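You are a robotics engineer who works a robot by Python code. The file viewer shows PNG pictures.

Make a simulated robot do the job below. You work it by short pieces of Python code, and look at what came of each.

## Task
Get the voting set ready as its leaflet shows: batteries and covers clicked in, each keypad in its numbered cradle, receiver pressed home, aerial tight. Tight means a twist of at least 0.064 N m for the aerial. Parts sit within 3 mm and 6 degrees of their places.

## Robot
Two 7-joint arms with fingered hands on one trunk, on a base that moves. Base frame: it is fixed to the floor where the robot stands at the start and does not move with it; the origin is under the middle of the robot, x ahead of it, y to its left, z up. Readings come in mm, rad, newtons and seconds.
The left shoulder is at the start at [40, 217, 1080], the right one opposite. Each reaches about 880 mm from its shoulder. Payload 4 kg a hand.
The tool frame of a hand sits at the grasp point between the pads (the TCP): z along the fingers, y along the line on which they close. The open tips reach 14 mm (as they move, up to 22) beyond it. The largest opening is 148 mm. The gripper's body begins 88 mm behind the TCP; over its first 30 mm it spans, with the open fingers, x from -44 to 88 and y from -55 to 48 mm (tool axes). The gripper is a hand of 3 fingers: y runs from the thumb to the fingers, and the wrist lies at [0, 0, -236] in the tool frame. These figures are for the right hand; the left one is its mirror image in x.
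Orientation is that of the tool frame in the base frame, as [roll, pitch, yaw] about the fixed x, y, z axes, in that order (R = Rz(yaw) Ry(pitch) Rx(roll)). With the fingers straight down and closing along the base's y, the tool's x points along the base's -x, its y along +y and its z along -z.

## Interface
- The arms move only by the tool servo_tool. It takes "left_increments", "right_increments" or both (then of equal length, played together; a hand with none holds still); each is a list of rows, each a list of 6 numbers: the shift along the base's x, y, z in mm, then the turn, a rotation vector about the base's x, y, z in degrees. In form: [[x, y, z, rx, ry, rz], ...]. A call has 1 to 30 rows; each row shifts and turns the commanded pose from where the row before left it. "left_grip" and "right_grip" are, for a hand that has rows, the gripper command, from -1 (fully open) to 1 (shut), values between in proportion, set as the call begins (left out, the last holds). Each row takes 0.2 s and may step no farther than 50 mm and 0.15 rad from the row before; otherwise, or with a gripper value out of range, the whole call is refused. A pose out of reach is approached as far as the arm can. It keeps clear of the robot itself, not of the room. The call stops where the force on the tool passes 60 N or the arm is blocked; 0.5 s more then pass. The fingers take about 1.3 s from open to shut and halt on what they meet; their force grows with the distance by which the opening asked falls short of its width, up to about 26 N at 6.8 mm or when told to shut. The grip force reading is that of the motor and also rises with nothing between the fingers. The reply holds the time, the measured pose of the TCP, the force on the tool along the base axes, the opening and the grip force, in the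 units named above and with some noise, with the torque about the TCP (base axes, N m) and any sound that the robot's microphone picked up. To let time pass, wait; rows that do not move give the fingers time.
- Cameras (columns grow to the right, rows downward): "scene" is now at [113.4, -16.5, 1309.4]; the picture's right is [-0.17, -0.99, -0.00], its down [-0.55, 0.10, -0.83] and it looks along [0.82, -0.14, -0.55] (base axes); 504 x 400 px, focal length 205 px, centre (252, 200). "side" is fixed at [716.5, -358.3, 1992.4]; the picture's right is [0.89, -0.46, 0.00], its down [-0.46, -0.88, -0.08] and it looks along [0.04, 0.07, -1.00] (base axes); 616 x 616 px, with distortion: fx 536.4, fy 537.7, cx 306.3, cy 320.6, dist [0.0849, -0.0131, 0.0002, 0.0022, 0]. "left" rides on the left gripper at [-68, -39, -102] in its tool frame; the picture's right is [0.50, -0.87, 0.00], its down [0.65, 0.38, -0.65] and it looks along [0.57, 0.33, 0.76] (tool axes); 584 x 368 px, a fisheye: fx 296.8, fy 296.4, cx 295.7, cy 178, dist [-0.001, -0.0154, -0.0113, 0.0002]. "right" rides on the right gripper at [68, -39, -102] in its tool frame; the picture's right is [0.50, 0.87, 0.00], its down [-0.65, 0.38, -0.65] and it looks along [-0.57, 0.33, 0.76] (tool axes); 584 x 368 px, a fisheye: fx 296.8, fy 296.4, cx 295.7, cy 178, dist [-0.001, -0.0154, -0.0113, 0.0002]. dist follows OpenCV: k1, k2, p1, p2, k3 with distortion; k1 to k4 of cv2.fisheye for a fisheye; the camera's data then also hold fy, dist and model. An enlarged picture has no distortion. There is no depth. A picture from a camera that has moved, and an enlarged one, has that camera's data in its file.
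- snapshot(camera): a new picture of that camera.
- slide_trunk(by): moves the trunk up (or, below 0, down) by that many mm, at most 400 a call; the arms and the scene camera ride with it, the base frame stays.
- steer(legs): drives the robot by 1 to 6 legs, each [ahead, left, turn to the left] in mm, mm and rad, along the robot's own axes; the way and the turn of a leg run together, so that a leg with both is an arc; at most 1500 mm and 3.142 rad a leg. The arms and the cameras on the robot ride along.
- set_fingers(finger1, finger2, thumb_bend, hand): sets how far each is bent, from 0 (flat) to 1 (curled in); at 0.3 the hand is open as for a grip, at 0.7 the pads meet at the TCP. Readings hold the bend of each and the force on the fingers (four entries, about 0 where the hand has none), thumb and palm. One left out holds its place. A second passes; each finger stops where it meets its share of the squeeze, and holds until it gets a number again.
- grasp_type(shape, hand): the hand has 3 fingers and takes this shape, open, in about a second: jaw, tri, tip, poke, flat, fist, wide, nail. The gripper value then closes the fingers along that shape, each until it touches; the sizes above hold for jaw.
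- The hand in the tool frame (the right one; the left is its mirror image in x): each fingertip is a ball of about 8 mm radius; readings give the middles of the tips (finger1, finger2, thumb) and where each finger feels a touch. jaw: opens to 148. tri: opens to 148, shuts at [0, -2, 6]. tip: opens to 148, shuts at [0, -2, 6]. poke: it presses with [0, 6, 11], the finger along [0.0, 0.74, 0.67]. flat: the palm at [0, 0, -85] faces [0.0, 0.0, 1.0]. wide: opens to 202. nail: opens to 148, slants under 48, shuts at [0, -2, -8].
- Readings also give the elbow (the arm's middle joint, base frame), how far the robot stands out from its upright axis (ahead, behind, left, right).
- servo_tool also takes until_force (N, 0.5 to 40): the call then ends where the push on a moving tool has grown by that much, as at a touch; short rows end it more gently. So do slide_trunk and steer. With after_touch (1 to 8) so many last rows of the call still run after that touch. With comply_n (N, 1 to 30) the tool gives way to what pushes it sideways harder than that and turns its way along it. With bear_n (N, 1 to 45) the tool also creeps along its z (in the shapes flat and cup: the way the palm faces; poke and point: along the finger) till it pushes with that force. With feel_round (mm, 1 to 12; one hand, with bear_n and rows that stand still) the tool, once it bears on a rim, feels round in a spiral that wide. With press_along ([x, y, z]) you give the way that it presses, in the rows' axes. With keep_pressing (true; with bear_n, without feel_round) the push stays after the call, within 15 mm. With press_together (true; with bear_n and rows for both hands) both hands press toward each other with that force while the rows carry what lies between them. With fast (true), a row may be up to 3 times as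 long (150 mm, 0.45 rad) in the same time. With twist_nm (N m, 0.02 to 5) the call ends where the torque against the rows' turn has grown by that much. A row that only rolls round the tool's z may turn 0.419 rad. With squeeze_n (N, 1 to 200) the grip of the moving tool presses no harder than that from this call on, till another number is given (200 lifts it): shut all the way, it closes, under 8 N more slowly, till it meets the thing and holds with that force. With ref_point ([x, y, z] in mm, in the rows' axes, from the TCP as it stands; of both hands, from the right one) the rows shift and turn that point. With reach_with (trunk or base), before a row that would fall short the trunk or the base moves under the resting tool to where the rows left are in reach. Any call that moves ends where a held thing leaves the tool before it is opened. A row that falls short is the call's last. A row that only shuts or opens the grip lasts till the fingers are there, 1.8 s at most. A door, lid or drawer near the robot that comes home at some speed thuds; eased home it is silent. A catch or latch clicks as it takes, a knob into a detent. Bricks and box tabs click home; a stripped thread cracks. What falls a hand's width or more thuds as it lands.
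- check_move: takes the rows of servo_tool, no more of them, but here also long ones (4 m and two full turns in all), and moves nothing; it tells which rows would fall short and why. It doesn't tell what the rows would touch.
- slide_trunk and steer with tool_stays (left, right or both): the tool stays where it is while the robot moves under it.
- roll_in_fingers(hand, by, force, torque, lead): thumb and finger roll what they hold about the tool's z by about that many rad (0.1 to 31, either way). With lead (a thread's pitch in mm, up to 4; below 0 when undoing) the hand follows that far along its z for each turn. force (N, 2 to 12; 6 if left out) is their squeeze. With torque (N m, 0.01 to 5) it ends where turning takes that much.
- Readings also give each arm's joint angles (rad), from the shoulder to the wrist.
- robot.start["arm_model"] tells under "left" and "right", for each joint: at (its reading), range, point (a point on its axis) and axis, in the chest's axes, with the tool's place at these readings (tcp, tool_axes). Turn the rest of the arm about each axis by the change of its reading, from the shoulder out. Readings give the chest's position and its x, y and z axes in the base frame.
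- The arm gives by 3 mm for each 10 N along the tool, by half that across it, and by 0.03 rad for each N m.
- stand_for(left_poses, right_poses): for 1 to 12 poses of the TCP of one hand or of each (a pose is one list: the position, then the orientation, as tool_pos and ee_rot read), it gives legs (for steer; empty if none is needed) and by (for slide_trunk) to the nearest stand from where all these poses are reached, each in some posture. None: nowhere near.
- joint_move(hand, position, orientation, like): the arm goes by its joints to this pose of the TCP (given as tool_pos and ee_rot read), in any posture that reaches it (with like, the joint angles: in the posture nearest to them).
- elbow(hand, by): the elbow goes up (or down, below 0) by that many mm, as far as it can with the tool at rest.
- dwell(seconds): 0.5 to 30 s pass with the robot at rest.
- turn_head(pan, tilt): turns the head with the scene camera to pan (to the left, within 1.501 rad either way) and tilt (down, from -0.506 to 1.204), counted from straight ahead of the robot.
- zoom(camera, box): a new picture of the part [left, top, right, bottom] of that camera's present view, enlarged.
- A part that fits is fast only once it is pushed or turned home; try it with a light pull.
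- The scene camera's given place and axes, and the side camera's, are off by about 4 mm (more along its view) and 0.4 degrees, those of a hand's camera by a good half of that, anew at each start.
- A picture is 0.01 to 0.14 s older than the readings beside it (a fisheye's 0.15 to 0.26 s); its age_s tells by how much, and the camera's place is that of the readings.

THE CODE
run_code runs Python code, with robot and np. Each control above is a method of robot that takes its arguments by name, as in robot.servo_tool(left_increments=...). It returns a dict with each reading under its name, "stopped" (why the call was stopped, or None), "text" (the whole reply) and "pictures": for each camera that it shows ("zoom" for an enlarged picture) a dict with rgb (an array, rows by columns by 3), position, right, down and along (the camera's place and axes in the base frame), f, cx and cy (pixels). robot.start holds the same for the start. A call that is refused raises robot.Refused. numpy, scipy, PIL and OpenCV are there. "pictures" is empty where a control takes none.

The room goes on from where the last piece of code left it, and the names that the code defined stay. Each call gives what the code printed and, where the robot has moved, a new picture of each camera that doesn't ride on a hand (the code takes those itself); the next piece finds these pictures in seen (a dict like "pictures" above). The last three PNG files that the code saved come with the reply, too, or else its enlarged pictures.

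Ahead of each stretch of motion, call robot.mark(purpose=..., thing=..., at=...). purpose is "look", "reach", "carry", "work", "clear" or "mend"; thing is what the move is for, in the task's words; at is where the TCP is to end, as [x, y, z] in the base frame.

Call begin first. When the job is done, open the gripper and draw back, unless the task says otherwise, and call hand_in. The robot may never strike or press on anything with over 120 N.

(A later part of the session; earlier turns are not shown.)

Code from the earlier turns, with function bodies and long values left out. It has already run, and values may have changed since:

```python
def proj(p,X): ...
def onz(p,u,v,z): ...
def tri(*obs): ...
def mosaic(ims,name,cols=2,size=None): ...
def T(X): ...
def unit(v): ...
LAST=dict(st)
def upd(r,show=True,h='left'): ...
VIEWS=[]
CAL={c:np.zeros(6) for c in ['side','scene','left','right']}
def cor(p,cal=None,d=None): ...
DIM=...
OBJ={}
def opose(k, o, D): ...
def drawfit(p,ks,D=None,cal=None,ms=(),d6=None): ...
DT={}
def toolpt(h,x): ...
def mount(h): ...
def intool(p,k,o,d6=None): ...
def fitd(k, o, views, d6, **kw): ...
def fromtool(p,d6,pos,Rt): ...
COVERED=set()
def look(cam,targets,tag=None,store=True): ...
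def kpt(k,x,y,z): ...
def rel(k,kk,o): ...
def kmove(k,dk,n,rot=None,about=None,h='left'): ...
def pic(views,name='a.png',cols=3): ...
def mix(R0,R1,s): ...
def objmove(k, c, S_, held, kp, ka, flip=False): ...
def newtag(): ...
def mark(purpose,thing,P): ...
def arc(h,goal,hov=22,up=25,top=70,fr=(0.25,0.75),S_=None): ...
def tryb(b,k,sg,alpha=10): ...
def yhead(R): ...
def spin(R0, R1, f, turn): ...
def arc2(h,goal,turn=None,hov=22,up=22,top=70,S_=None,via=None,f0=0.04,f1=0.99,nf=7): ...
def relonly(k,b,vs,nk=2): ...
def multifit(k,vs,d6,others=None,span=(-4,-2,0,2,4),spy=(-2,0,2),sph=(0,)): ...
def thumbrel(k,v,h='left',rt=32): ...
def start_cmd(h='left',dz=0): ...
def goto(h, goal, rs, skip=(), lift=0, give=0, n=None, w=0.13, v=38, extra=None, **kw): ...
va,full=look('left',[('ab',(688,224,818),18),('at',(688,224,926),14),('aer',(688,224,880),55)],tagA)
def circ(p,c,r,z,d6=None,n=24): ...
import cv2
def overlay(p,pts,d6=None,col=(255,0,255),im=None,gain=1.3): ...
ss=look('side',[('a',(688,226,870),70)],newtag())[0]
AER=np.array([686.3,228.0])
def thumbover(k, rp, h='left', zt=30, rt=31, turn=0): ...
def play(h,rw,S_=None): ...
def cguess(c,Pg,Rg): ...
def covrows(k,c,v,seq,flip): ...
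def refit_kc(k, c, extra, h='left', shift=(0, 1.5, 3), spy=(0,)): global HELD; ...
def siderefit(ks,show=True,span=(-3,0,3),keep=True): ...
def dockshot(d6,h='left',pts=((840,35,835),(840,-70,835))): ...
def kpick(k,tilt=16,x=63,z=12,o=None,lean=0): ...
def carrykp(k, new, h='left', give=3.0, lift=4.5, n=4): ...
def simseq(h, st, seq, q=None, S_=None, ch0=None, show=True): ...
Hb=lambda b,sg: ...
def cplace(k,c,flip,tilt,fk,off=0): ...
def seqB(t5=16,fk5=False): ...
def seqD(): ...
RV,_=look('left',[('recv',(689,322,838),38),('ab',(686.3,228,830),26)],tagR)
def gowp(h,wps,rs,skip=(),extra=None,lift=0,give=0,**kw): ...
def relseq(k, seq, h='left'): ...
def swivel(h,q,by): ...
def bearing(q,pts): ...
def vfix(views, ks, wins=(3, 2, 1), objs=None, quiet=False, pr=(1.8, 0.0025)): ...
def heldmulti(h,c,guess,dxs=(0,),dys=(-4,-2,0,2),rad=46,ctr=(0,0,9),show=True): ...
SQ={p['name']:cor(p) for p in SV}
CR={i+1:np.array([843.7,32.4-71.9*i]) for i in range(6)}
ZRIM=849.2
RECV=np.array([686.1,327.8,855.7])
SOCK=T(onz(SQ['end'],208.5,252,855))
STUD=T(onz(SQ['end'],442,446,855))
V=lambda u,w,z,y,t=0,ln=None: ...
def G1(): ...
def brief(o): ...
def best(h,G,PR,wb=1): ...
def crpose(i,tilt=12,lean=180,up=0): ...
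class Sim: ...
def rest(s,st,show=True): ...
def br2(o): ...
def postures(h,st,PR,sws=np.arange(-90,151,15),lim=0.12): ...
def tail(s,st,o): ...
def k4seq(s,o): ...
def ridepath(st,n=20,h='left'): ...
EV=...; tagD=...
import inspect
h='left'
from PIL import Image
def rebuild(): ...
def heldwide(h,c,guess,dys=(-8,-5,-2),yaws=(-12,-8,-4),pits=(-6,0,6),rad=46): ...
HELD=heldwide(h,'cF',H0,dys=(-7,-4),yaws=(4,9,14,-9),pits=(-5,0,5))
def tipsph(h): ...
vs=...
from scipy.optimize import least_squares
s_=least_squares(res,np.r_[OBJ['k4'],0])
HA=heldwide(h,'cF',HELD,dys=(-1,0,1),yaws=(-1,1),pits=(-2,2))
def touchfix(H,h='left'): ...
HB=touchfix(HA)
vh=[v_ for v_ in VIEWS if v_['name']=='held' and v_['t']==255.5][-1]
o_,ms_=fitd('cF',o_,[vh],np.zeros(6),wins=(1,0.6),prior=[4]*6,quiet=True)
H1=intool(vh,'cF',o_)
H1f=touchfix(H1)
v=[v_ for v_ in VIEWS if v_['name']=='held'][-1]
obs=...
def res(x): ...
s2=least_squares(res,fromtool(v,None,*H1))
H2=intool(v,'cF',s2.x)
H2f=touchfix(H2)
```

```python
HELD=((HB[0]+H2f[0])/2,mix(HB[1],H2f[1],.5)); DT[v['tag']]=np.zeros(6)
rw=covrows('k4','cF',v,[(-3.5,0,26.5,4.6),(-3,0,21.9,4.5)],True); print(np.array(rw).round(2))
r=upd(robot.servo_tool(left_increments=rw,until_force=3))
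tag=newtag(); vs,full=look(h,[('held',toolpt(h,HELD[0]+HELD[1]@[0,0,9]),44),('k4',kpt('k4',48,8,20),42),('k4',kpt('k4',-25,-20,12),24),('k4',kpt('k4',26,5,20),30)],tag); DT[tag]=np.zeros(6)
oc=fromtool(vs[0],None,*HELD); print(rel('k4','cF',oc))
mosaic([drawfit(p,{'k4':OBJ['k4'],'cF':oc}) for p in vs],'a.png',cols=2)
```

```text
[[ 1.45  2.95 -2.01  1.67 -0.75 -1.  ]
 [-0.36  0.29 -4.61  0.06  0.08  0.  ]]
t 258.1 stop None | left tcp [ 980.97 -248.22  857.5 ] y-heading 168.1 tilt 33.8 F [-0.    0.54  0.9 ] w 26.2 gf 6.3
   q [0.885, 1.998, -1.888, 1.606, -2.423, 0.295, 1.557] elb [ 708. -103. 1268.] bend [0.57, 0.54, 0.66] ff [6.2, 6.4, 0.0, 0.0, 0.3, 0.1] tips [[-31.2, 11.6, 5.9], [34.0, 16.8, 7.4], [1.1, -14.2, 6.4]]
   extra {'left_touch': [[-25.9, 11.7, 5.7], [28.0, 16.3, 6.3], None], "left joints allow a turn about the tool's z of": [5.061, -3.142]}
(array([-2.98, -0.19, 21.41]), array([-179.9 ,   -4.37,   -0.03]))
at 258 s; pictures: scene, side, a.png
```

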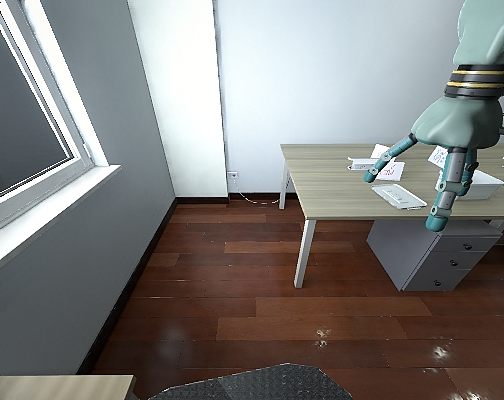

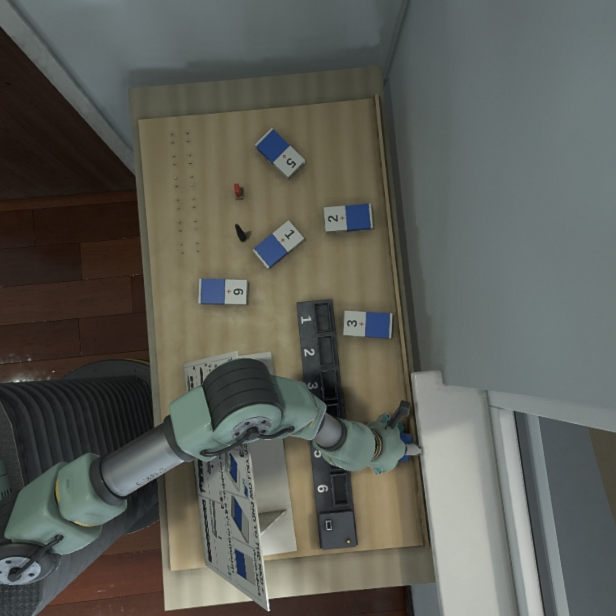

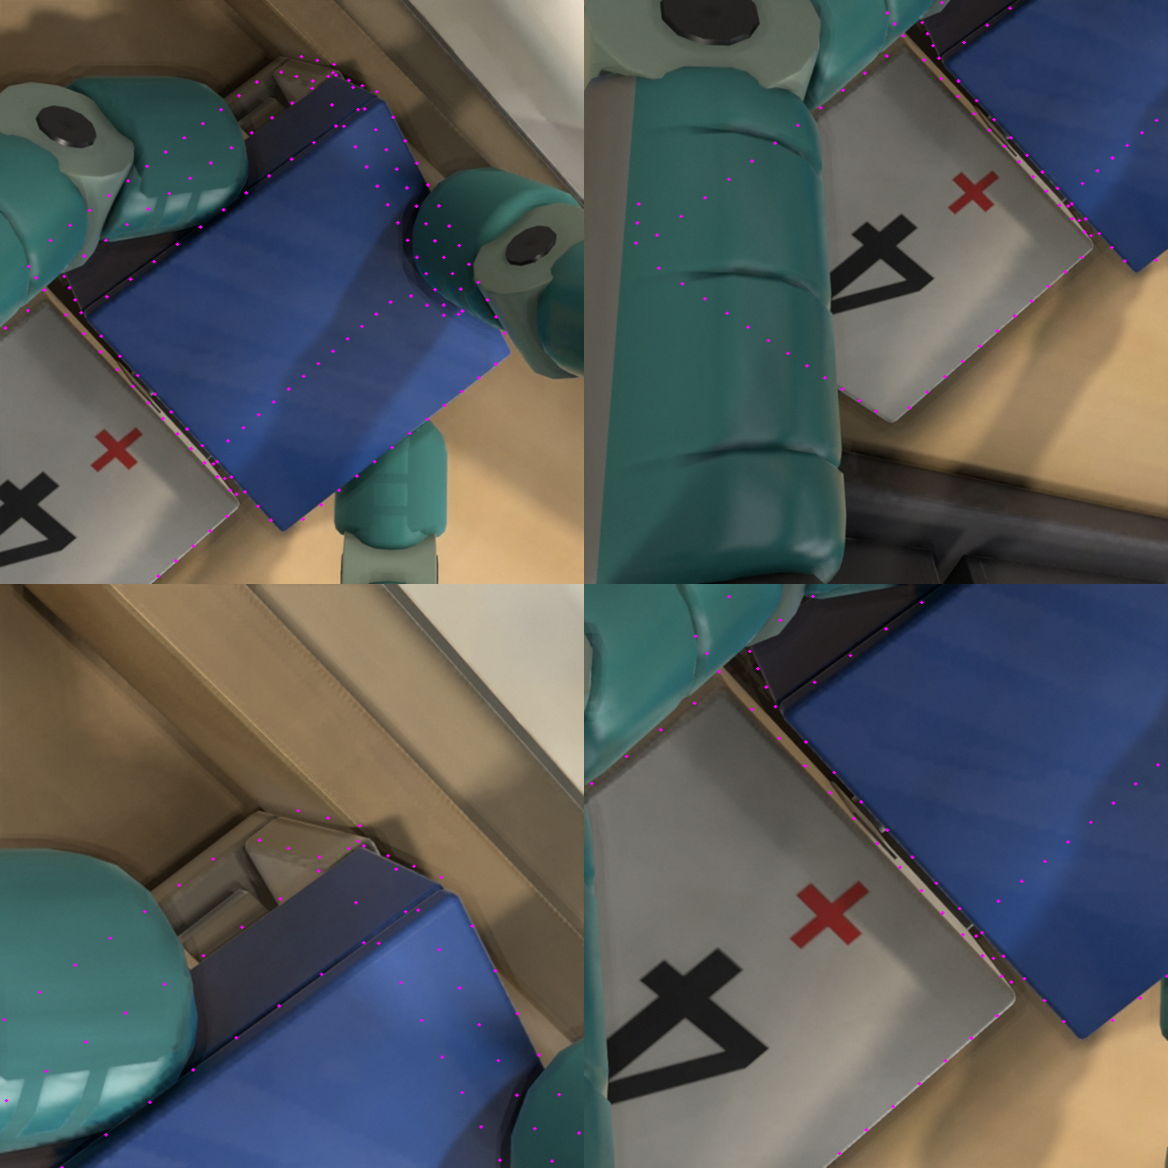

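```python
rw=covrows('k4','cF',vs[0],[(-0.6,0,21.7,4.6),(1.9,0,21.6,4.4),(2.5,0,18.6,4.2),(2.5,0,16,2),(2.5,0,13.6,0)],True)+kmove('k4',[0,0,-12.5],4); print(np.array(rw).round(2))
mark('work','cover for keypad 4',objmove('k4','cF',None,HELD,(0,0,5.3),(0,0,0),True)[0])
r=upd(robot.servo_tool(left_increments=rw,until_force=10))
tag=newtag(); vs,full=look(h,[('held',toolpt(h,HELD[0]+HELD[1]@[0,0,9]),44),('k4',kpt('k4',48,8,20),42),('k4',kpt('k4',-25,-20,12),24),('k4',kpt('k4',26,5,20),30)],tag); DT[tag]=np.zeros(6)
oc=fromtool(vs[0],None,*HELD); print(rel('k4','cF',oc))
mosaic([drawfit(p,{'k4':OBJ['k4'],'cF':oc}) for p in vs],'a.png',cols=2)
```

```text
[[-2.05  1.39  0.31 -0.12 -0.19 -0.09]
 [-1.88  1.52 -0.12  0.13  0.16  0.  ]
 [-0.4   0.33 -3.02  0.13  0.16 -0.  ]
 [ 0.7  -0.57 -2.85  1.39  1.71  0.  ]
 [ 0.63 -0.51 -2.65  1.26  1.55 -0.  ]
 [ 0.    0.   -3.12  0.    0.    0.  ]
 [ 0.    0.   -3.12  0.    0.    0.  ]
 [ 0.    0.   -3.12  0.    0.    0.  ]
 [ 0.    0.   -3.12  0.    0.    0.  ]]
t 260.6 stop None | left tcp [ 976.76 -247.65  839.5 ] y-heading 167.8 tilt 29.5 F [1.71 0.04 6.8 ] w 27.9 gf 6.1
   q [0.677, 1.936, -1.815, 1.541, -2.185, 0.175, 1.491] elb [ 721. -137. 1272.] bend [0.56, 0.54, 0.66] ff [4.7, 5.2, 0.0, 0.0, 2.5, 0.0] tips [[-32.0, 12.8, 5.2], [33.1, 15.0, 6.0], [-0.1, -16.5, 6.3]]
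   extra {'left_touch': [[-25.8, 13.9, 6.5], [27.7, 15.1, 6.4], [-3.8, -16.5, 13.6]], "left joints allow a turn about the tool's z of": [5.236, -3.142], 'heard': 'snap'}
(array([ 2.69, -0.56,  4.35]), array([-179.9 ,   -0.24,   -0.04]))
at 261 s; pictures: scene, side, a.png
```

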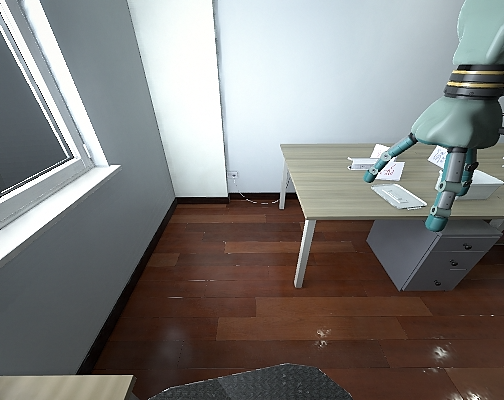

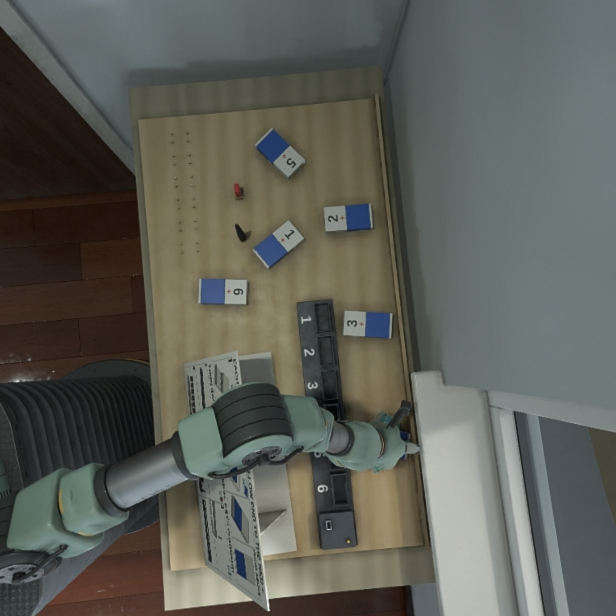

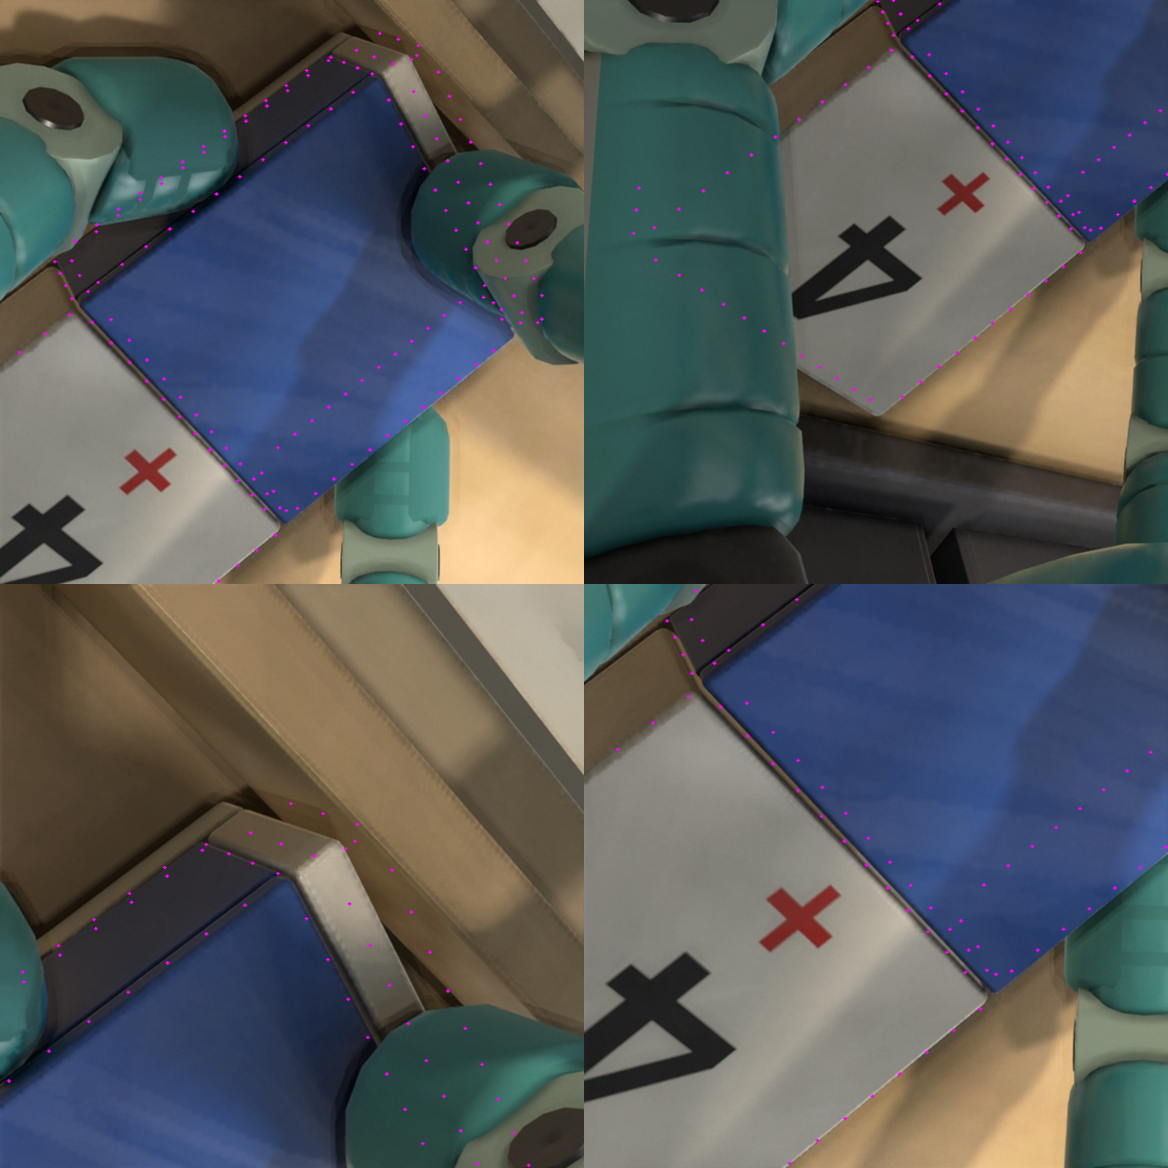

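```python
OBJ['k4']=OBJ['k4']+np.r_[2.7*np.cos(np.radians(162.8)),2.7*np.sin(np.radians(162.8)),0]
r=upd(robot.servo_tool(left_increments=[[0,0,4.5,0,0,0],[0,0,4,0,0,0]]))
vs,full=look(h,[('held',toolpt(h,HELD[0]+HELD[1]@[0,0,9]),50),('k4',kpt('k4',-25,-20,14),26)],newtag())
mosaic(vs,'a.png')
```

```text
t 261.7 stop None | left tcp [ 977.43 -248.25  845.1 ] y-heading 167.7 tilt 29.2 F [-0.24 -0.2  -0.6 ] w 32.2 gf 4.3
   q [0.632, 1.944, -1.784, 1.548, -2.147, 0.162, 1.471] elb [ 722. -137. 1277.] bend [0.54, 0.54, 0.65] ff [4.3, 4.3, 0.1, 0.0, 0.0, 0.1] tips [[-33.0, 17.3, 7.6], [32.1, 17.2, 7.2], [-0.1, -16.5, 6.3]]
   extra {'left_touch': [[-26.8, 16.6, 8.0], [26.9, 16.9, 7.1], None], "left joints allow a turn about the tool's z of": [5.236, -3.142]}
at 262 s; pictures: scene, side, a.png
```

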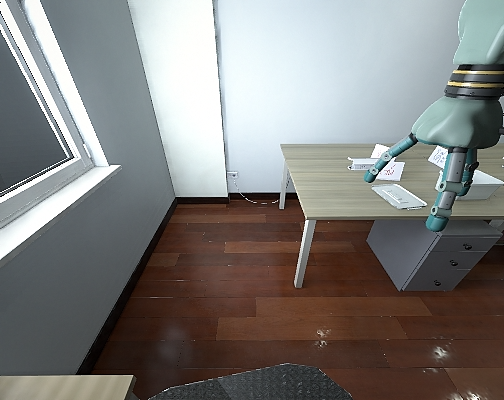

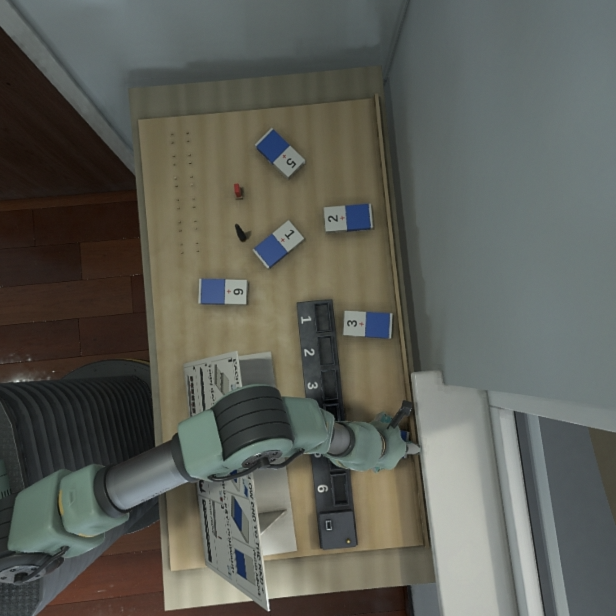

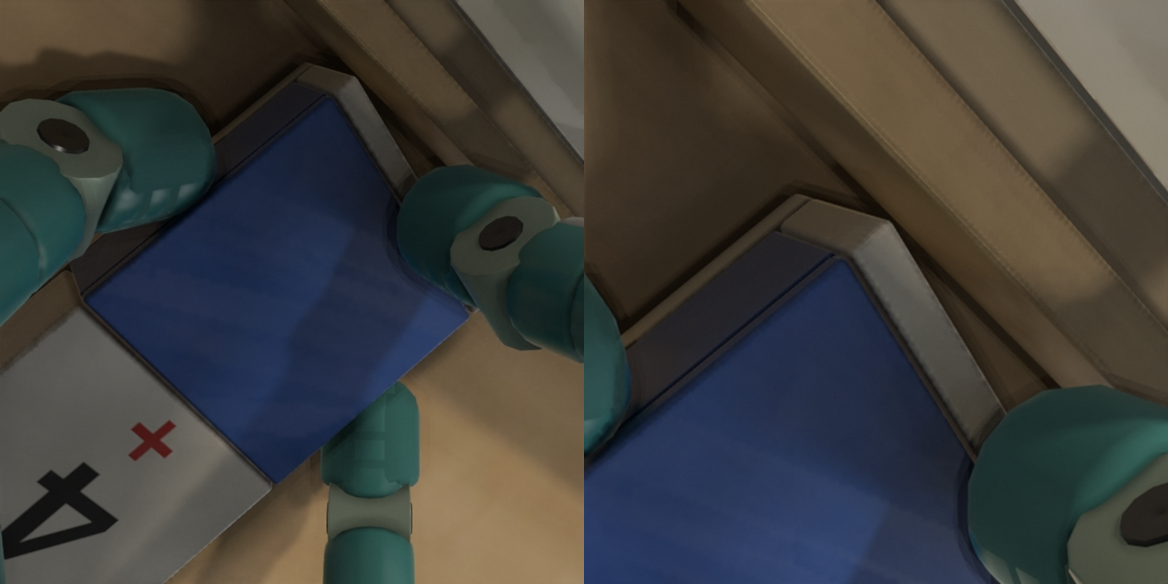

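```python
COVERED.add('k4'); rebuild()
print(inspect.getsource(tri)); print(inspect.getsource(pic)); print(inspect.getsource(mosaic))
print(type(SQ),list(SQ), len(EV), [ (v_['name'],T(v_['position']).round()) for v_ in EV], SOCK,STUD,RECV,AER,CR,ZRIM)
mosaic([SQ['end'],EV[0],EV[1]],'a.png',cols=3)
```

```text
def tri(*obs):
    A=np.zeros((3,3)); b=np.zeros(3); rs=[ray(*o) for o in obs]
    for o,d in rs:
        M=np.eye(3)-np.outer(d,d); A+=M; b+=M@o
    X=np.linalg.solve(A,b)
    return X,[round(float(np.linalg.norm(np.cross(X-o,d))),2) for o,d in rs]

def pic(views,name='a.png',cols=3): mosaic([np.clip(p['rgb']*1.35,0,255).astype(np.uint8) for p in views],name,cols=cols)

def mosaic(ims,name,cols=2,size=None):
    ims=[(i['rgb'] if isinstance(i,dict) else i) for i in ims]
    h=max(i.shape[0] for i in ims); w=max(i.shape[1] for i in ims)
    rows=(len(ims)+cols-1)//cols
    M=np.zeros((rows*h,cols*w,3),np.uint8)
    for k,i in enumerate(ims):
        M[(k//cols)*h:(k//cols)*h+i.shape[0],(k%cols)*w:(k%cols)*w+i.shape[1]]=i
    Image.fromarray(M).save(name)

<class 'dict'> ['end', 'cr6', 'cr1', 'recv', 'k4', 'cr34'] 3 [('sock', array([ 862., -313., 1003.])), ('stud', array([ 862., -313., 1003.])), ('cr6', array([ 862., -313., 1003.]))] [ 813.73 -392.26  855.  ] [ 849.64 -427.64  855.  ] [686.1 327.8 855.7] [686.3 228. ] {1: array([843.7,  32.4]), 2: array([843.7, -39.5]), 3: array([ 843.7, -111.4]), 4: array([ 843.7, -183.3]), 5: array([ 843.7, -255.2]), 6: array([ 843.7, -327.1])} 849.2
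at 262 s; pictures: a.png
```

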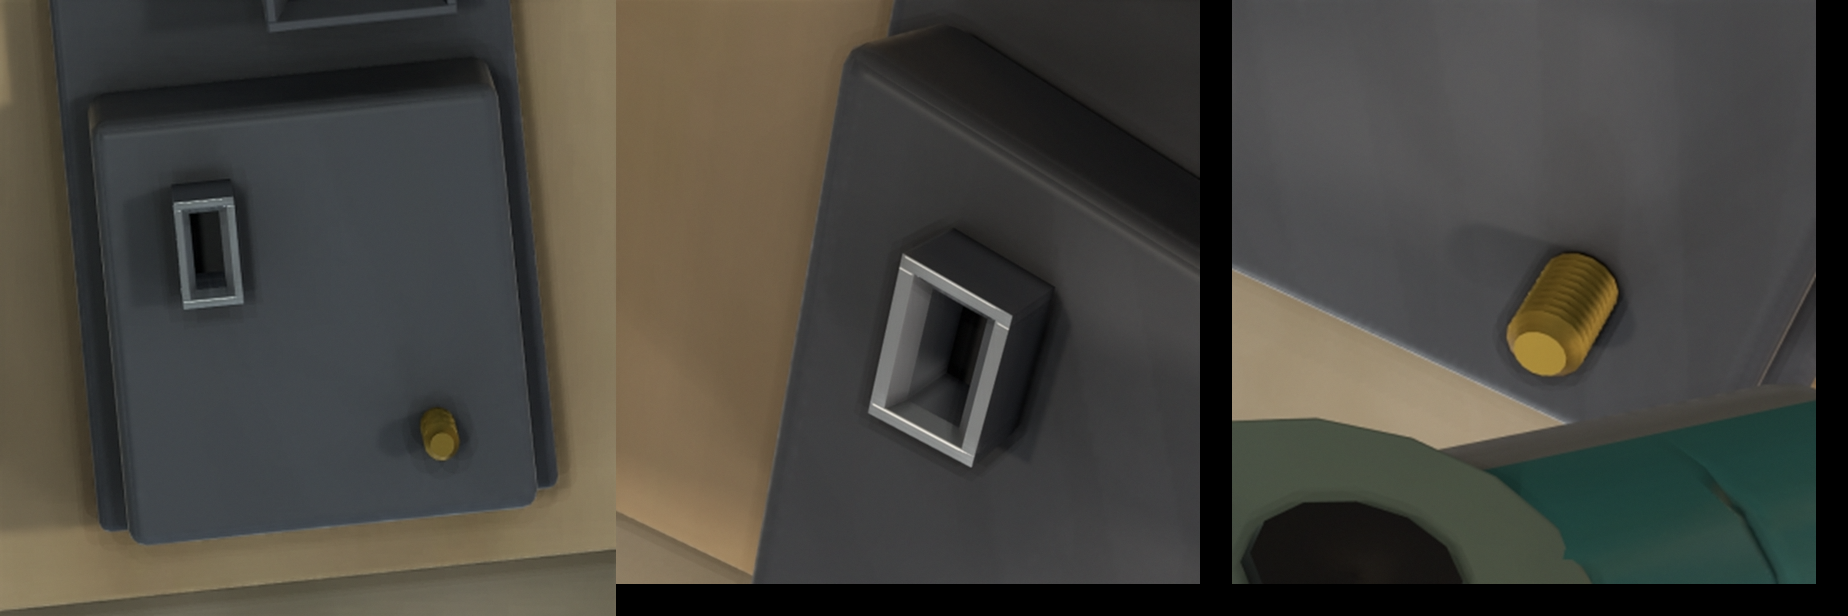

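```python
print({k:v for k,v in SQ['end'].items() if k in('cam','tag','t','name')}, DT[tagD], CAL['side'])
sv=cor(SQ['end']) if 'cam' in SQ['end'] else SQ['end']; e0=cor(EV[0],None,DT[tagD]); e1=cor(EV[1],None,DT[tagD])
sp=[(173,201),(235,196),(244,303),(183,309)]; hp=[(288,254),(397,317),(356,466),(252,411)]
RIM=[]
for a_,b_ in zip(sp,hp):
    X,er=tri((sv,*a_),(e0,*b_)); RIM.append(T(X)); print(T(X),er)
RIM=np.array(RIM); print(RIM.mean(0),np.linalg.norm(RIM[1]-RIM[0]),np.linalg.norm(RIM[2]-RIM[1]))
X,er=tri((sv,442,446),(e1,308,353)); print('stud top',T(X),er)
X,er=tri((sv,438,425),(e1,350,285)); print('stud base',T(X),er)
for a_,b_ in [((171,186),(336,229)),((232,180),(438,289))]:
    X,er=tri((sv,*a_),(e0,*b_)); print('sock base',T(X),er)
for z_ in (850,853,856,859): print(z_,np.array([T(onz(e0,*b_,z_)) for b_ in hp]).mean(0),np.array([T(onz(sv,*b_,z_)) for b_ in sp]).mean(0),T(onz(e1,308,353,z_)),T(onz(sv,442,446,z_)))
print(type(RV), len(RV))
```

```text
{} [-0.42 -0.02  0.87 -0.    0.   -0.  ] [ 1.21  2.19 -1.13  0.   -0.   -0.  ]
[ 808.63 -383.56  854.44] [0.05, 0.05]
[ 819.06 -383.51  854.93] [0.08, 0.08]
[ 818.81 -401.33  854.26] [0.07, 0.07]
[ 808.48 -401.29  854.32] [0.07, 0.07]
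[ 813.74 -392.42  854.48] 10.435281653480013 17.836206164863036
stud top [ 849.8  -427.96  854.12] [0.13, 0.13]
stud base [ 849.94 -427.72  843.77] [0.12, 0.12]
sock base [ 808.55 -383.92  843.49] [0.13, 0.13]
sock base [ 818.96 -383.79  843.94] [0.16, 0.16]
850 [ 812.31 -394.82  850.  ] [ 813.83 -393.73  850.  ] [ 849.63 -431.23  850.  ] [ 849.86 -429.23  850.  ]
853 [ 813.25 -393.18  853.  ] [ 813.79 -392.87  853.  ] [ 849.85 -428.88  853.  ] [ 849.73 -428.28  853.  ]
856 [ 814.2  -391.54  856.  ] [ 813.75 -392.02  856.  ] [ 850.06 -426.53  856.  ] [ 849.6  -427.33  856.  ]
859 [ 815.15 -389.91  859.  ] [ 813.72 -391.16  859.  ] [ 850.28 -424.18  859.  ] [ 849.46 -426.38  859.  ]
<class 'list'> 2
at 262 s; pictures: none, as the robot has not moved
```

```python
SOCK=np.array([813.74,-392.42,854.4]); STUD=np.array([849.8,-427.96,854.1]); ZBLK=843.8
def findpics():
    out=[]
    for k_,v_ in list(globals().items()):
        if isinstance(v_,dict) and 'rgb' in v_: out.append((k_,v_))
        elif isinstance(v_,dict):
            out+=[(k_+'.'+str(a),b_) for a,b_ in v_.items() if isinstance(b_,dict) and 'rgb' in b_]
        elif isinstance(v_,list) and k_!='VIEWS':
            out+=[(k_+'[%d]'%a,b_) for a,b_ in enumerate(v_) if isinstance(b_,dict) and 'rgb' in b_]
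    return out
for n_,p_ in findpics(): print(n_,p_['rgb'].shape,T(p_['position']).round(),round(p_['f']),p_.get('name'))
print([(i,v_['name'],v_['t'],v_['cam']) for i,v_ in enumerate(VIEWS) if not v_['name'][0] in 'kbch'])
import os; print([x for x in os.listdir('.') if not x.endswith('zoom.png')][:80])
```

```text
] 8484 bC
vside[3] (616, 616, 3) [ 798.  -65. 1992.] 8484 bD
vside[4] (616, 616, 3) [ 798.  -65. 1992.] 8484 bE
vside[5] (616, 616, 3) [ 798.  -65. 1992.] 8484 bF
vside[6] (616, 616, 3) [ 798.  -65. 1992.] 5728 k6
vside[7] (616, 616, 3) [ 798.  -65. 1992.] 5736 k1
vside[8] (616, 616, 3) [ 798.  -65. 1992.] 5736 k5
vside[9] (616, 616, 3) [ 798.  -65. 1992.] 5809 k2
vside[10] (616, 616, 3) [ 798.  -65. 1992.] 5818 k3
vside[11] (616, 616, 3) [ 798.  -65. 1992.] 5496 k4
vside[12] (616, 616, 3) [ 798.  -65. 1992.] 8484 cA
vside[13] (616, 616, 3) [ 798.  -65. 1992.] 8294 cB
vside[14] (616, 616, 3) [ 798.  -65. 1992.] 8431 cC
vside[15] (616, 616, 3) [ 798.  -65. 1992.] 8484 cD
vside[16] (616, 616, 3) [ 798.  -65. 1992.] 8484 cE
vside[17] (616, 616, 3) [ 798.  -65. 1992.] 8484 cF
v1[0] (584, 584, 3) [ 754.   29. 1005.] 1608 bC
v1[1] (584, 584, 3) [ 754.   29. 1005.] 967 k6
v1[2] (584, 584, 3) [ 754.   29. 1005.] 2179 bB
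v1[3] (584, 584, 3) [ 754.   29. 1005.] 1198 cA
full (368, 584, 3) [ 981. -173.  949.] 297 full
v1b[0] (584, 584, 3) [ 754.   29. 1005.] 2168 bA
v1b[1] (584, 584, 3) [ 754.   29. 1005.] 564 k1
v1b[2] (584, 584, 3) [ 754.   29. 1005.] 310 bD
v1b[3] (584, 584, 3) [ 754.   29. 1005.] 320 k5
v1b[4] (584, 584, 3) [ 754.   29. 1005.] 2179 k6p
SV[0] (616, 616, 3) [ 798.  -65. 1992.] 6568 end
SV[1] (616, 616, 3) [ 798.  -65. 1992.] 6753 cr6
SV[2] (616, 616, 3) [ 798.  -65. 1992.] 7182 cr1
SV[3] (616, 616, 3) [ 798.  -65. 1992.] 8484 recv
SV[4] (616, 616, 3) [ 798.  -65. 1992.] 4530 k4
SV[5] (616, 616, 3) [ 798.  -65. 1992.] 4355 cr34
vs[0] (584, 584, 3) [ 981. -173.  949.] 769 held
vs[1] (584, 584, 3) [ 981. -173.  949.] 1437 k4
FV66[0] (584, 584, 3) [ 754.   29. 1006.] 1106 f0
FV66[1] (584, 584, 3) [ 754.   29. 1006.] 2179 f1
FV66[2] (584, 584, 3) [ 754.   29. 1006.] 1115 f2
FV22[0] (584, 584, 3) [ 753.   30. 1007.] 1507 f0
FV22[1] (584, 584, 3) [ 753.   30. 1007.] 1895 f1
FV22[2] (584, 584, 3) [ 753.   30. 1007.] 1097 f2
v2[0] (584, 584, 3) [ 753.   30. 1007.] 1618 bC
v2[1] (584, 584, 3) [ 753.   30. 1007.] 972 k6
v2[2] (584, 584, 3) [ 753.   30. 1007.] 2179 bB
v2[3] (584, 584, 3) [ 753.   30. 1007.] 2179 bA
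v2[4] (584, 584, 3) [ 753.   30. 1007.] 2179 k6
v2[5] (584, 584, 3) [ 753.   30. 1007.] 566 k1
vs1[0] (400, 504, 3) [ 196.   42. 1309.] 1675 hand
vs1[1] (400, 504, 3) [ 196.   42. 1309.] 2830 hand
vd1[0] (616, 616, 3) [ 798.  -65. 1992.] 3279 hand
v3[0] (584, 584, 3) [750.  17. 953.] 1094 bC
v3[1] (584, 584, 3) [750.  17. 953.] 778 k6
v3[2] (584, 584, 3) [750.  17. 953.] 1778 bB
v4[0] (584, 584, 3) [750.  17. 953.] 1094 bC
v4[1] (584, 584, 3) [750.  17. 953.] 778 k6
v4[2] (584, 584, 3) [750.  17. 953.] 1778 bB
v5[0] (584, 584, 3) [751.  17. 941.] 1027 bC
v5[1] (584, 584, 3) [751.  17. 941.] 758 k6
v5[2] (584, 584, 3) [751.  17. 941.] 1643 bB
v6[0] (584, 584, 3) [751.  17. 944.] 1040 bC
v6[1] (584, 584, 3) [751.  17. 944.] 760 k6
v6[2] (584, 584, 3) [751.  17. 944.] 1668 bB
pf (368, 584, 3) [750.  18. 944.] 297 None
v (584, 584, 3) [ 974. -172.  964.] 856 held
v7[0] (584, 584, 3) [751.  19. 959.] 1071 held
v7[1] (584, 584, 3) [751.  19. 959.] 798 k6
v7[2] (584, 584, 3) [751.  19. 959.] 1844 bB
la (616, 616, 3) [ 798.  -65. 1992.] 6133 lc
lb (400, 504, 3) [ 196.   42. 1309.] 2345 lc
lc (616, 616, 3) [ 798.  -65. 1992.] 2274 wr
ld (400, 504, 3) [ 196.   42. 1309.] 829 wr
v8[0] (584, 584, 3) [737. 108. 974.] 1334 bC
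v8[1] (584, 584, 3) [737. 108. 974.] 264 k6
v8[2] (584, 584, 3) [737. 108. 974.] 1534 bB
v8[3] (584, 584, 3) [737. 108. 974.] 347 cA
v8b[0] (584, 584, 3) [737. 108. 974.] 815 k6
v8b[1] (584, 584, 3) [737. 108. 974.] 964 k6
sb (616, 616, 3) [ 798.  -65. 1992.] 8484 bC
v9[0] (584, 584, 3) [727.  94. 938.] 1030 bC
v9[1] (584, 584, 3) [727.  94. 938.] 540 k6
v9[2] (584, 584, 3) [727.  94. 938.] 667 f
v10[0] (584, 584, 3) [728.  94. 914.] 908 bC
v10[1] (584, 584, 3) [728.  94. 914.] 277 k6
v11[0] (584, 584, 3) [728.  94. 911.] 902 bC
v11[1] (584, 584, 3) [728.  94. 911.] 273 k6
v12[0] (584, 584, 3) [728.  94. 911.] 902 bC
v12[1] (584, 584, 3) [728.  94. 911.] 273 k6
v13[0] (584, 584, 3) [729.  94. 939.] 1018 held
v13[1] (584, 584, 3) [729.  94. 939.] 557 k6
v14[0] (584, 584, 3) [511. 192. 922.] 1010 held
v14[1] (584, 584, 3) [511. 192. 922.] 1282 k6
v14[2] (584, 584, 3) [511. 192. 922.] 915 k6
v14[3] (584, 584, 3) [511. 192. 922.] 539 cA
v14[4] (584, 584, 3) [511. 192. 922.] 1030 bB
sk (616, 616, 3) [ 798.  -65. 1992.] 6033 k6
sc_ (400, 504, 3) [ 195.   43. 1310.] 1824 k6
sd (616, 616, 3) [ 798.  -65. 1992.] 536 None
L0 (368, 584, 3) [ 493.  256. 1179.] 297 None
R0_ (368, 584, 3) [ 407. -249. 1225.] 297 None
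pz (616, 616, 3) [ 798.  -65. 1992.] 1440 door
s1_ (400, 504, 3) [ 195.   43. 1310.] 1217 sill
s2_ (400, 504, 3) [ 195.   43. 1310.] 1492 sill
s3_ (616, 616, 3) [ 798.  -65. 1992.] 2569 sill
va[0] (584, 584, 3) [673. 191. 939.] 1272 ab
va[1] (584, 584, 3) [673. 191. 939.] 241 at
va[2] (584, 584, 3) [673. 191. 939.] 215 aer
q1 (584, 584, 3) [670. 191. 940.] 241 None
ss[0] (616, 616, 3) [ 798.  -65. 1992.] 4966 a
qs (616, 616, 3) [ 799.  -68. 1993.] 3152 None
DOCKV[0] (584, 584, 3) [964. 209. 965.] 1105 dock0
DOCKV[1] (584, 584, 3) [964. 209. 965.] 910 dock1
DOCKV[2] (584, 584, 3) [1001.   46.  971.] 652 dock0
DOCKV[3] (584, 584, 3) [1001.   46.  971.] 724 dock1
DOCKV[4] (584, 584, 3) [1001.   46.  971.] 692 dock2
dv[0] (584, 584, 3) [1001.   46.  971.] 652 dock0
dv[1] (584, 584, 3) [1001.   46.  971.] 724 dock1
dv[2] (584, 584, 3) [1001.   46.  971.] 692 dock2
RV[0] (584, 584, 3) [609. 126. 963.] 1452 recv
RV[1] (584, 584, 3) [609. 126. 963.] 1706 ab
zs (616, 616, 3) [ 798.  -65. 1992.] 3152 None
q2 (616, 616, 3) [ 799.  -68. 1993.] 2403 None
zc (400, 504, 3) [ 227.   32. 1424.] 497 None
z1 (400, 504, 3) [ 225.   31. 1424.] 456 None
z2 (616, 616, 3) [ 798.  -65. 1992.] 2474 None
z3 (616, 616, 3) [ 798.  -65. 1992.] 2544 None
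SQ.end (616, 616, 3) [ 799.  -68. 1993.] 6568 None
SQ.cr6 (616, 616, 3) [ 799.  -68. 1993.] 6753 None
SQ.cr1 (616, 616, 3) [ 799.  -68. 1993.] 7182 None
SQ.recv (616, 616, 3) [ 799.  -68. 1993.] 8484 None
SQ.k4 (616, 616, 3) [ 799.  -68. 1993.] 4530 None
SQ.cr34 (616, 616, 3) [ 799.  -68. 1993.] 4355 None
qd (584, 584, 3) [966. 210. 967.] 1105 None
qr (584, 584, 3) [609. 124. 964.] 1452 None
qb (616, 616, 3) [ 799.  -68. 1993.] 1114 None
zb (616, 616, 3) [ 798.  -65. 1992.] 1114 None
sc (400, 504, 3) [ 227.   32. 1424.] 205 None
qc (400, 504, 3) [ 226.   37. 1424.] 205 None
EV[0] (584, 584, 3) [ 862. -313. 1003.] 1378 sock
EV[1] (584, 584, 3) [ 862. -313. 1003.] 2179 stud
EV[2] (584, 584, 3) [ 862. -313. 1003.] 813 cr6
vv[0] (584, 584, 3) [ 981. -214.  973.] 630 sill
vv[1] (584, 584, 3) [ 981. -214.  973.] 721 sill2
sv (616, 616, 3) [ 799.  -68. 1993.] 6568 None
vh (584, 584, 3) [ 981. -214.  972.] 861 held
e0 (584, 584, 3) [ 861. -311. 1003.] 1378 None
e1 (584, 584, 3) [ 861. -311. 1003.] 2179 None
[(3, 'pegs', 2.2, 'left'), (39, 'x', 0, 'scene'), (40, 'tile', 0, 'side'), (41, 'tile', 0, 'side'), (42, 'tile', 0, 'side'), (43, 'tile', 0, 'side'), (44, 'tile', 0, 'side'), (45, 'tile', 0, 'side'), (46, 'tile', 0, 'side'), (47, 'tile', 0, 'side'), (48, 'tile', 0, 'side'), (49, 'tile', 0, 'side'), (50, 'tile', 0, 'side'), (51, 'tile', 0, 'side'), (52, 'tile', 0, 'side'), (53, 'tile', 0, 'side'), (54, 'tile', 0, 'side'), (85, 'f', 22.4, 'left'), (226, 'aer', 122.8, 'left'), (227, 'ab', 122.8, 'left'), (228, 'at', 122.8, 'left'), (229, 'aer', 122.8, 'left'), (230, 'a', 122.8, 'side'), (278, 'dock0', 148.0, 'left'), (279, 'dock1', 148.0, 'left'), (288, 'dock0', 152.9, 'left'), (289, 'dock1', 152.9, 'left'), (290, 'dock2', 152.9, 'left'), (304, 'recv', 164.7, 'left'), (305, 'ab',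 164.7, 'left'), (365, 'end', 215.3, 'side'), (368, 'recv', 215.3, 'side'), (378, 'sock', 234.8, 'left'), (379, 'stud', 234.8, 'left'), (403, 'sill', 254.6, 'left'), (404, 'sill2', 254.6, 'left'), (405, 'sill', 254.6, 'side')]
['now.json', '.link', '.new', 'a.png', '.mark', 'c.png', '.shown', 'printed.txt', 'left.png', 'pics', 'b.png', 'right.png']
at 262 s; pictures: none, as the robot has not moved
```

```python
pic([RV[0],RV[1],SQ['recv'],va[0],va[2],ss[0]],'a.png',cols=3)
fs=sorted(os.listdir('pics')); print(len(fs),fs[:60])
print([n_ for n_,p_ in findpics()][:40])
```

```text
1926 ['000_left.json', '000_left.png', '000_right.json', '000_right.png', '000_scene.json', '000_scene.png', '000_side.json', '000_side.png', '001_scene.json', '001_scene.png', '001_side.json', '001_side.png', '002_zoom.json', '002_zoom.png', '003_zoom.json', '003_zoom.png', '004_zoom.json', '004_zoom.png', '005_zoom.json', '005_zoom.png', '006_zoom.json', '006_zoom.png', '007_zoom.json', '007_zoom.png', '008_zoom.json', '008_zoom.png', '009_zoom.json', '009_zoom.png', '010_zoom.json', '010_zoom.png', '011_zoom.json', '011_zoom.png', '012_zoom.json', '012_zoom.png', '013_zoom.json', '013_zoom.png', '014_zoom.json', '014_zoom.png', '015_zoom.json', '015_zoom.png', '016_zoom.json', '016_zoom.png', '017_left.json', '017_left.png', '018_right.json', '018_right.png', '019_zoom.json', '019_zoom.png', '020_zoom.json', '020_zoom.png', '021_zoom.json', '021_zoom.png', '022_zoom.json', '022_zoom.png', '023_zoom.json', '023_zoom.png', '024_zoom.json', '024_zoom.png', '025_zoom.json', '025_zoom.png']
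['seen.scene', 'seen.side', 'p', 's6', 'c6', 'S0', 'C0', 'f1', 'f2', 'f3', 'f4', 'f5', 'f6', 'tiles[0]', 'tiles[1]', 'tiles[2]', 'tiles[3]', 'tiles[4]', 'tiles[5]', 'tiles[6]', 'tiles[7]', 'tiles[8]', 'tiles[9]', 'tiles[10]', 'tiles[11]', 'tiles[12]', 'tiles[13]', 'tiles[14]', 'ps[0]', 'ps[1]', 'ps[2]', 'ps[3]', 'f', 'g', 'h_', 'i_', 'sa', 'q', 'm.p', 'v0[0]']
at 262 s; pictures: a.png
```

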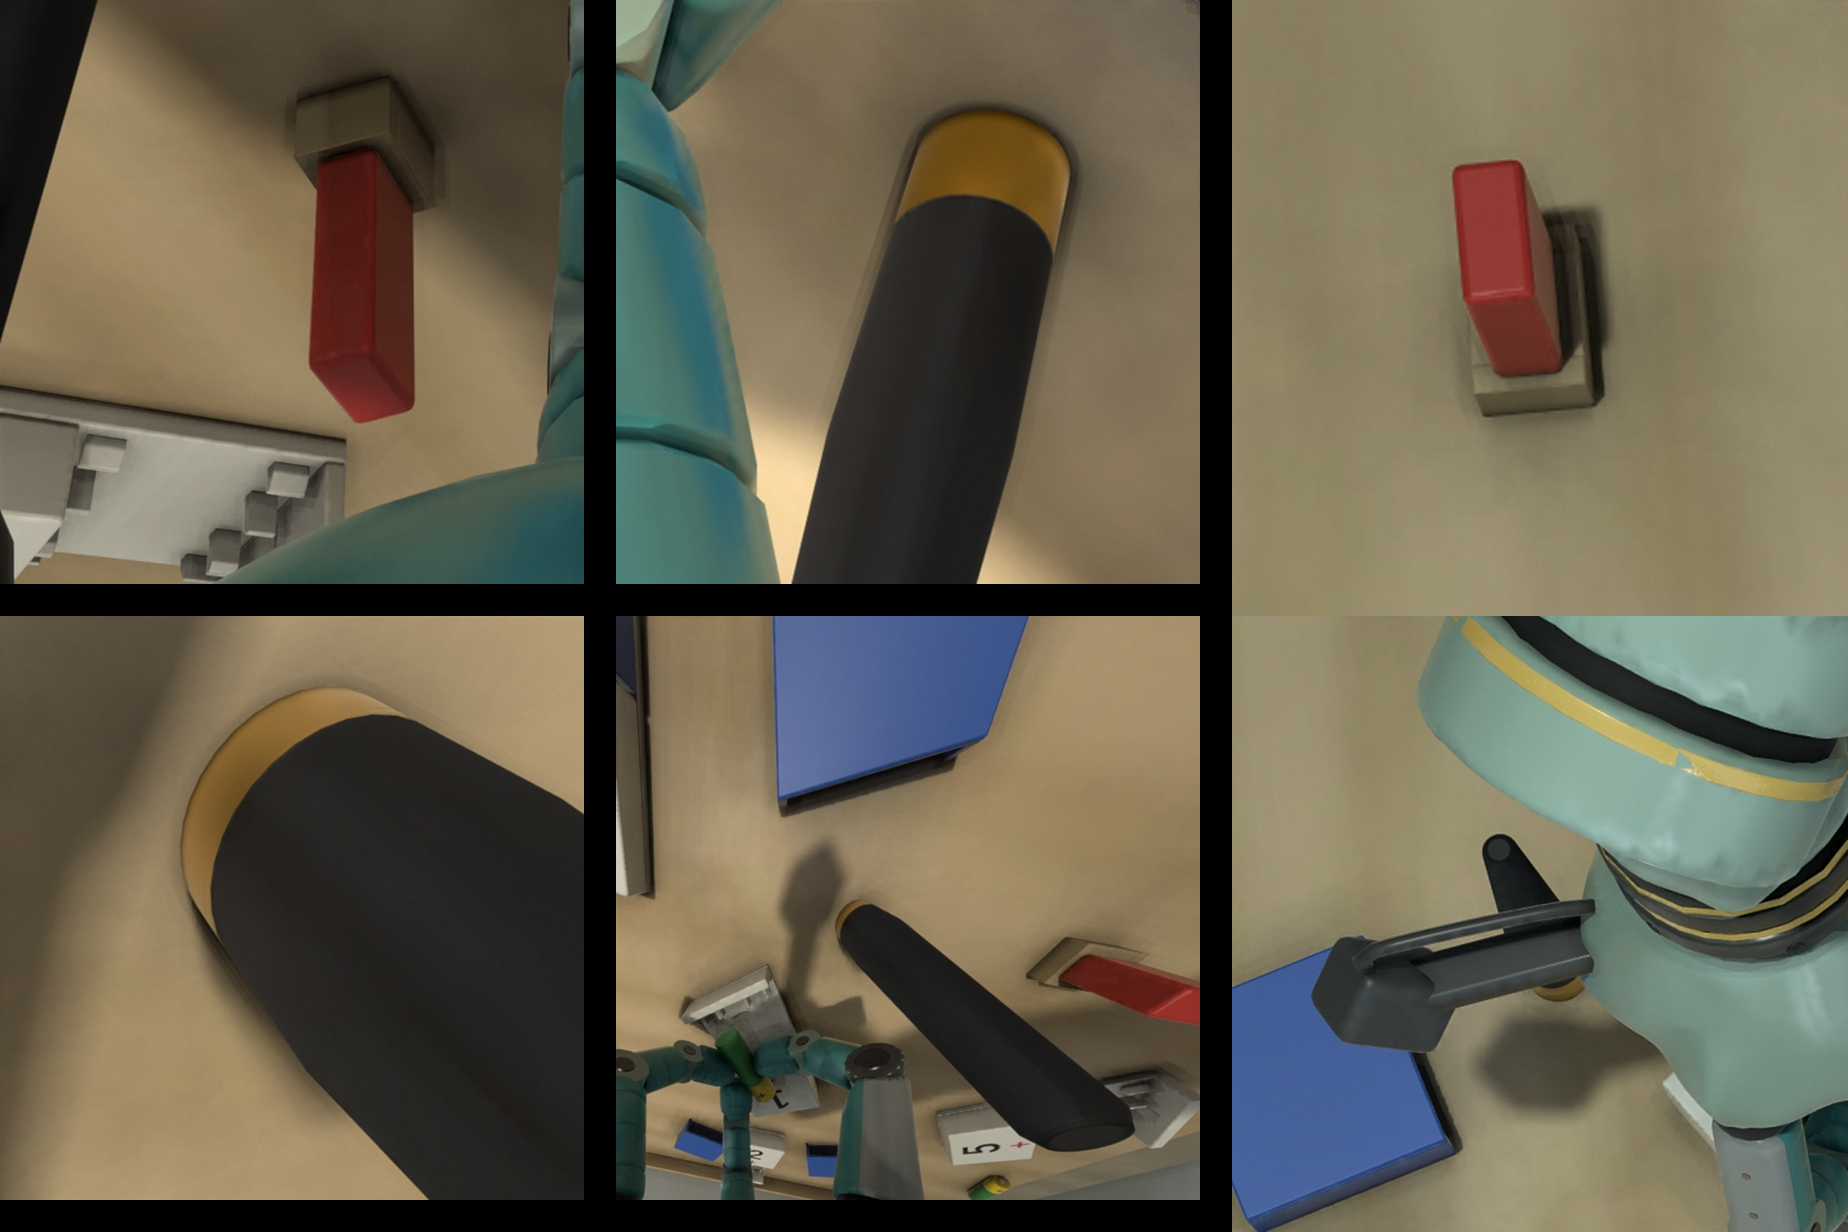

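```python
ims=[np.array(Image.open('pics/%03d_zoom.png'%i).convert('RGB')) for i in range(2,17)]
mosaic([cv2.resize(i,(400,int(400*i.shape[0]/i.shape[1]))) for i in ims],'a.png',cols=5)
```

```text
at 262 s; pictures: a.png
```

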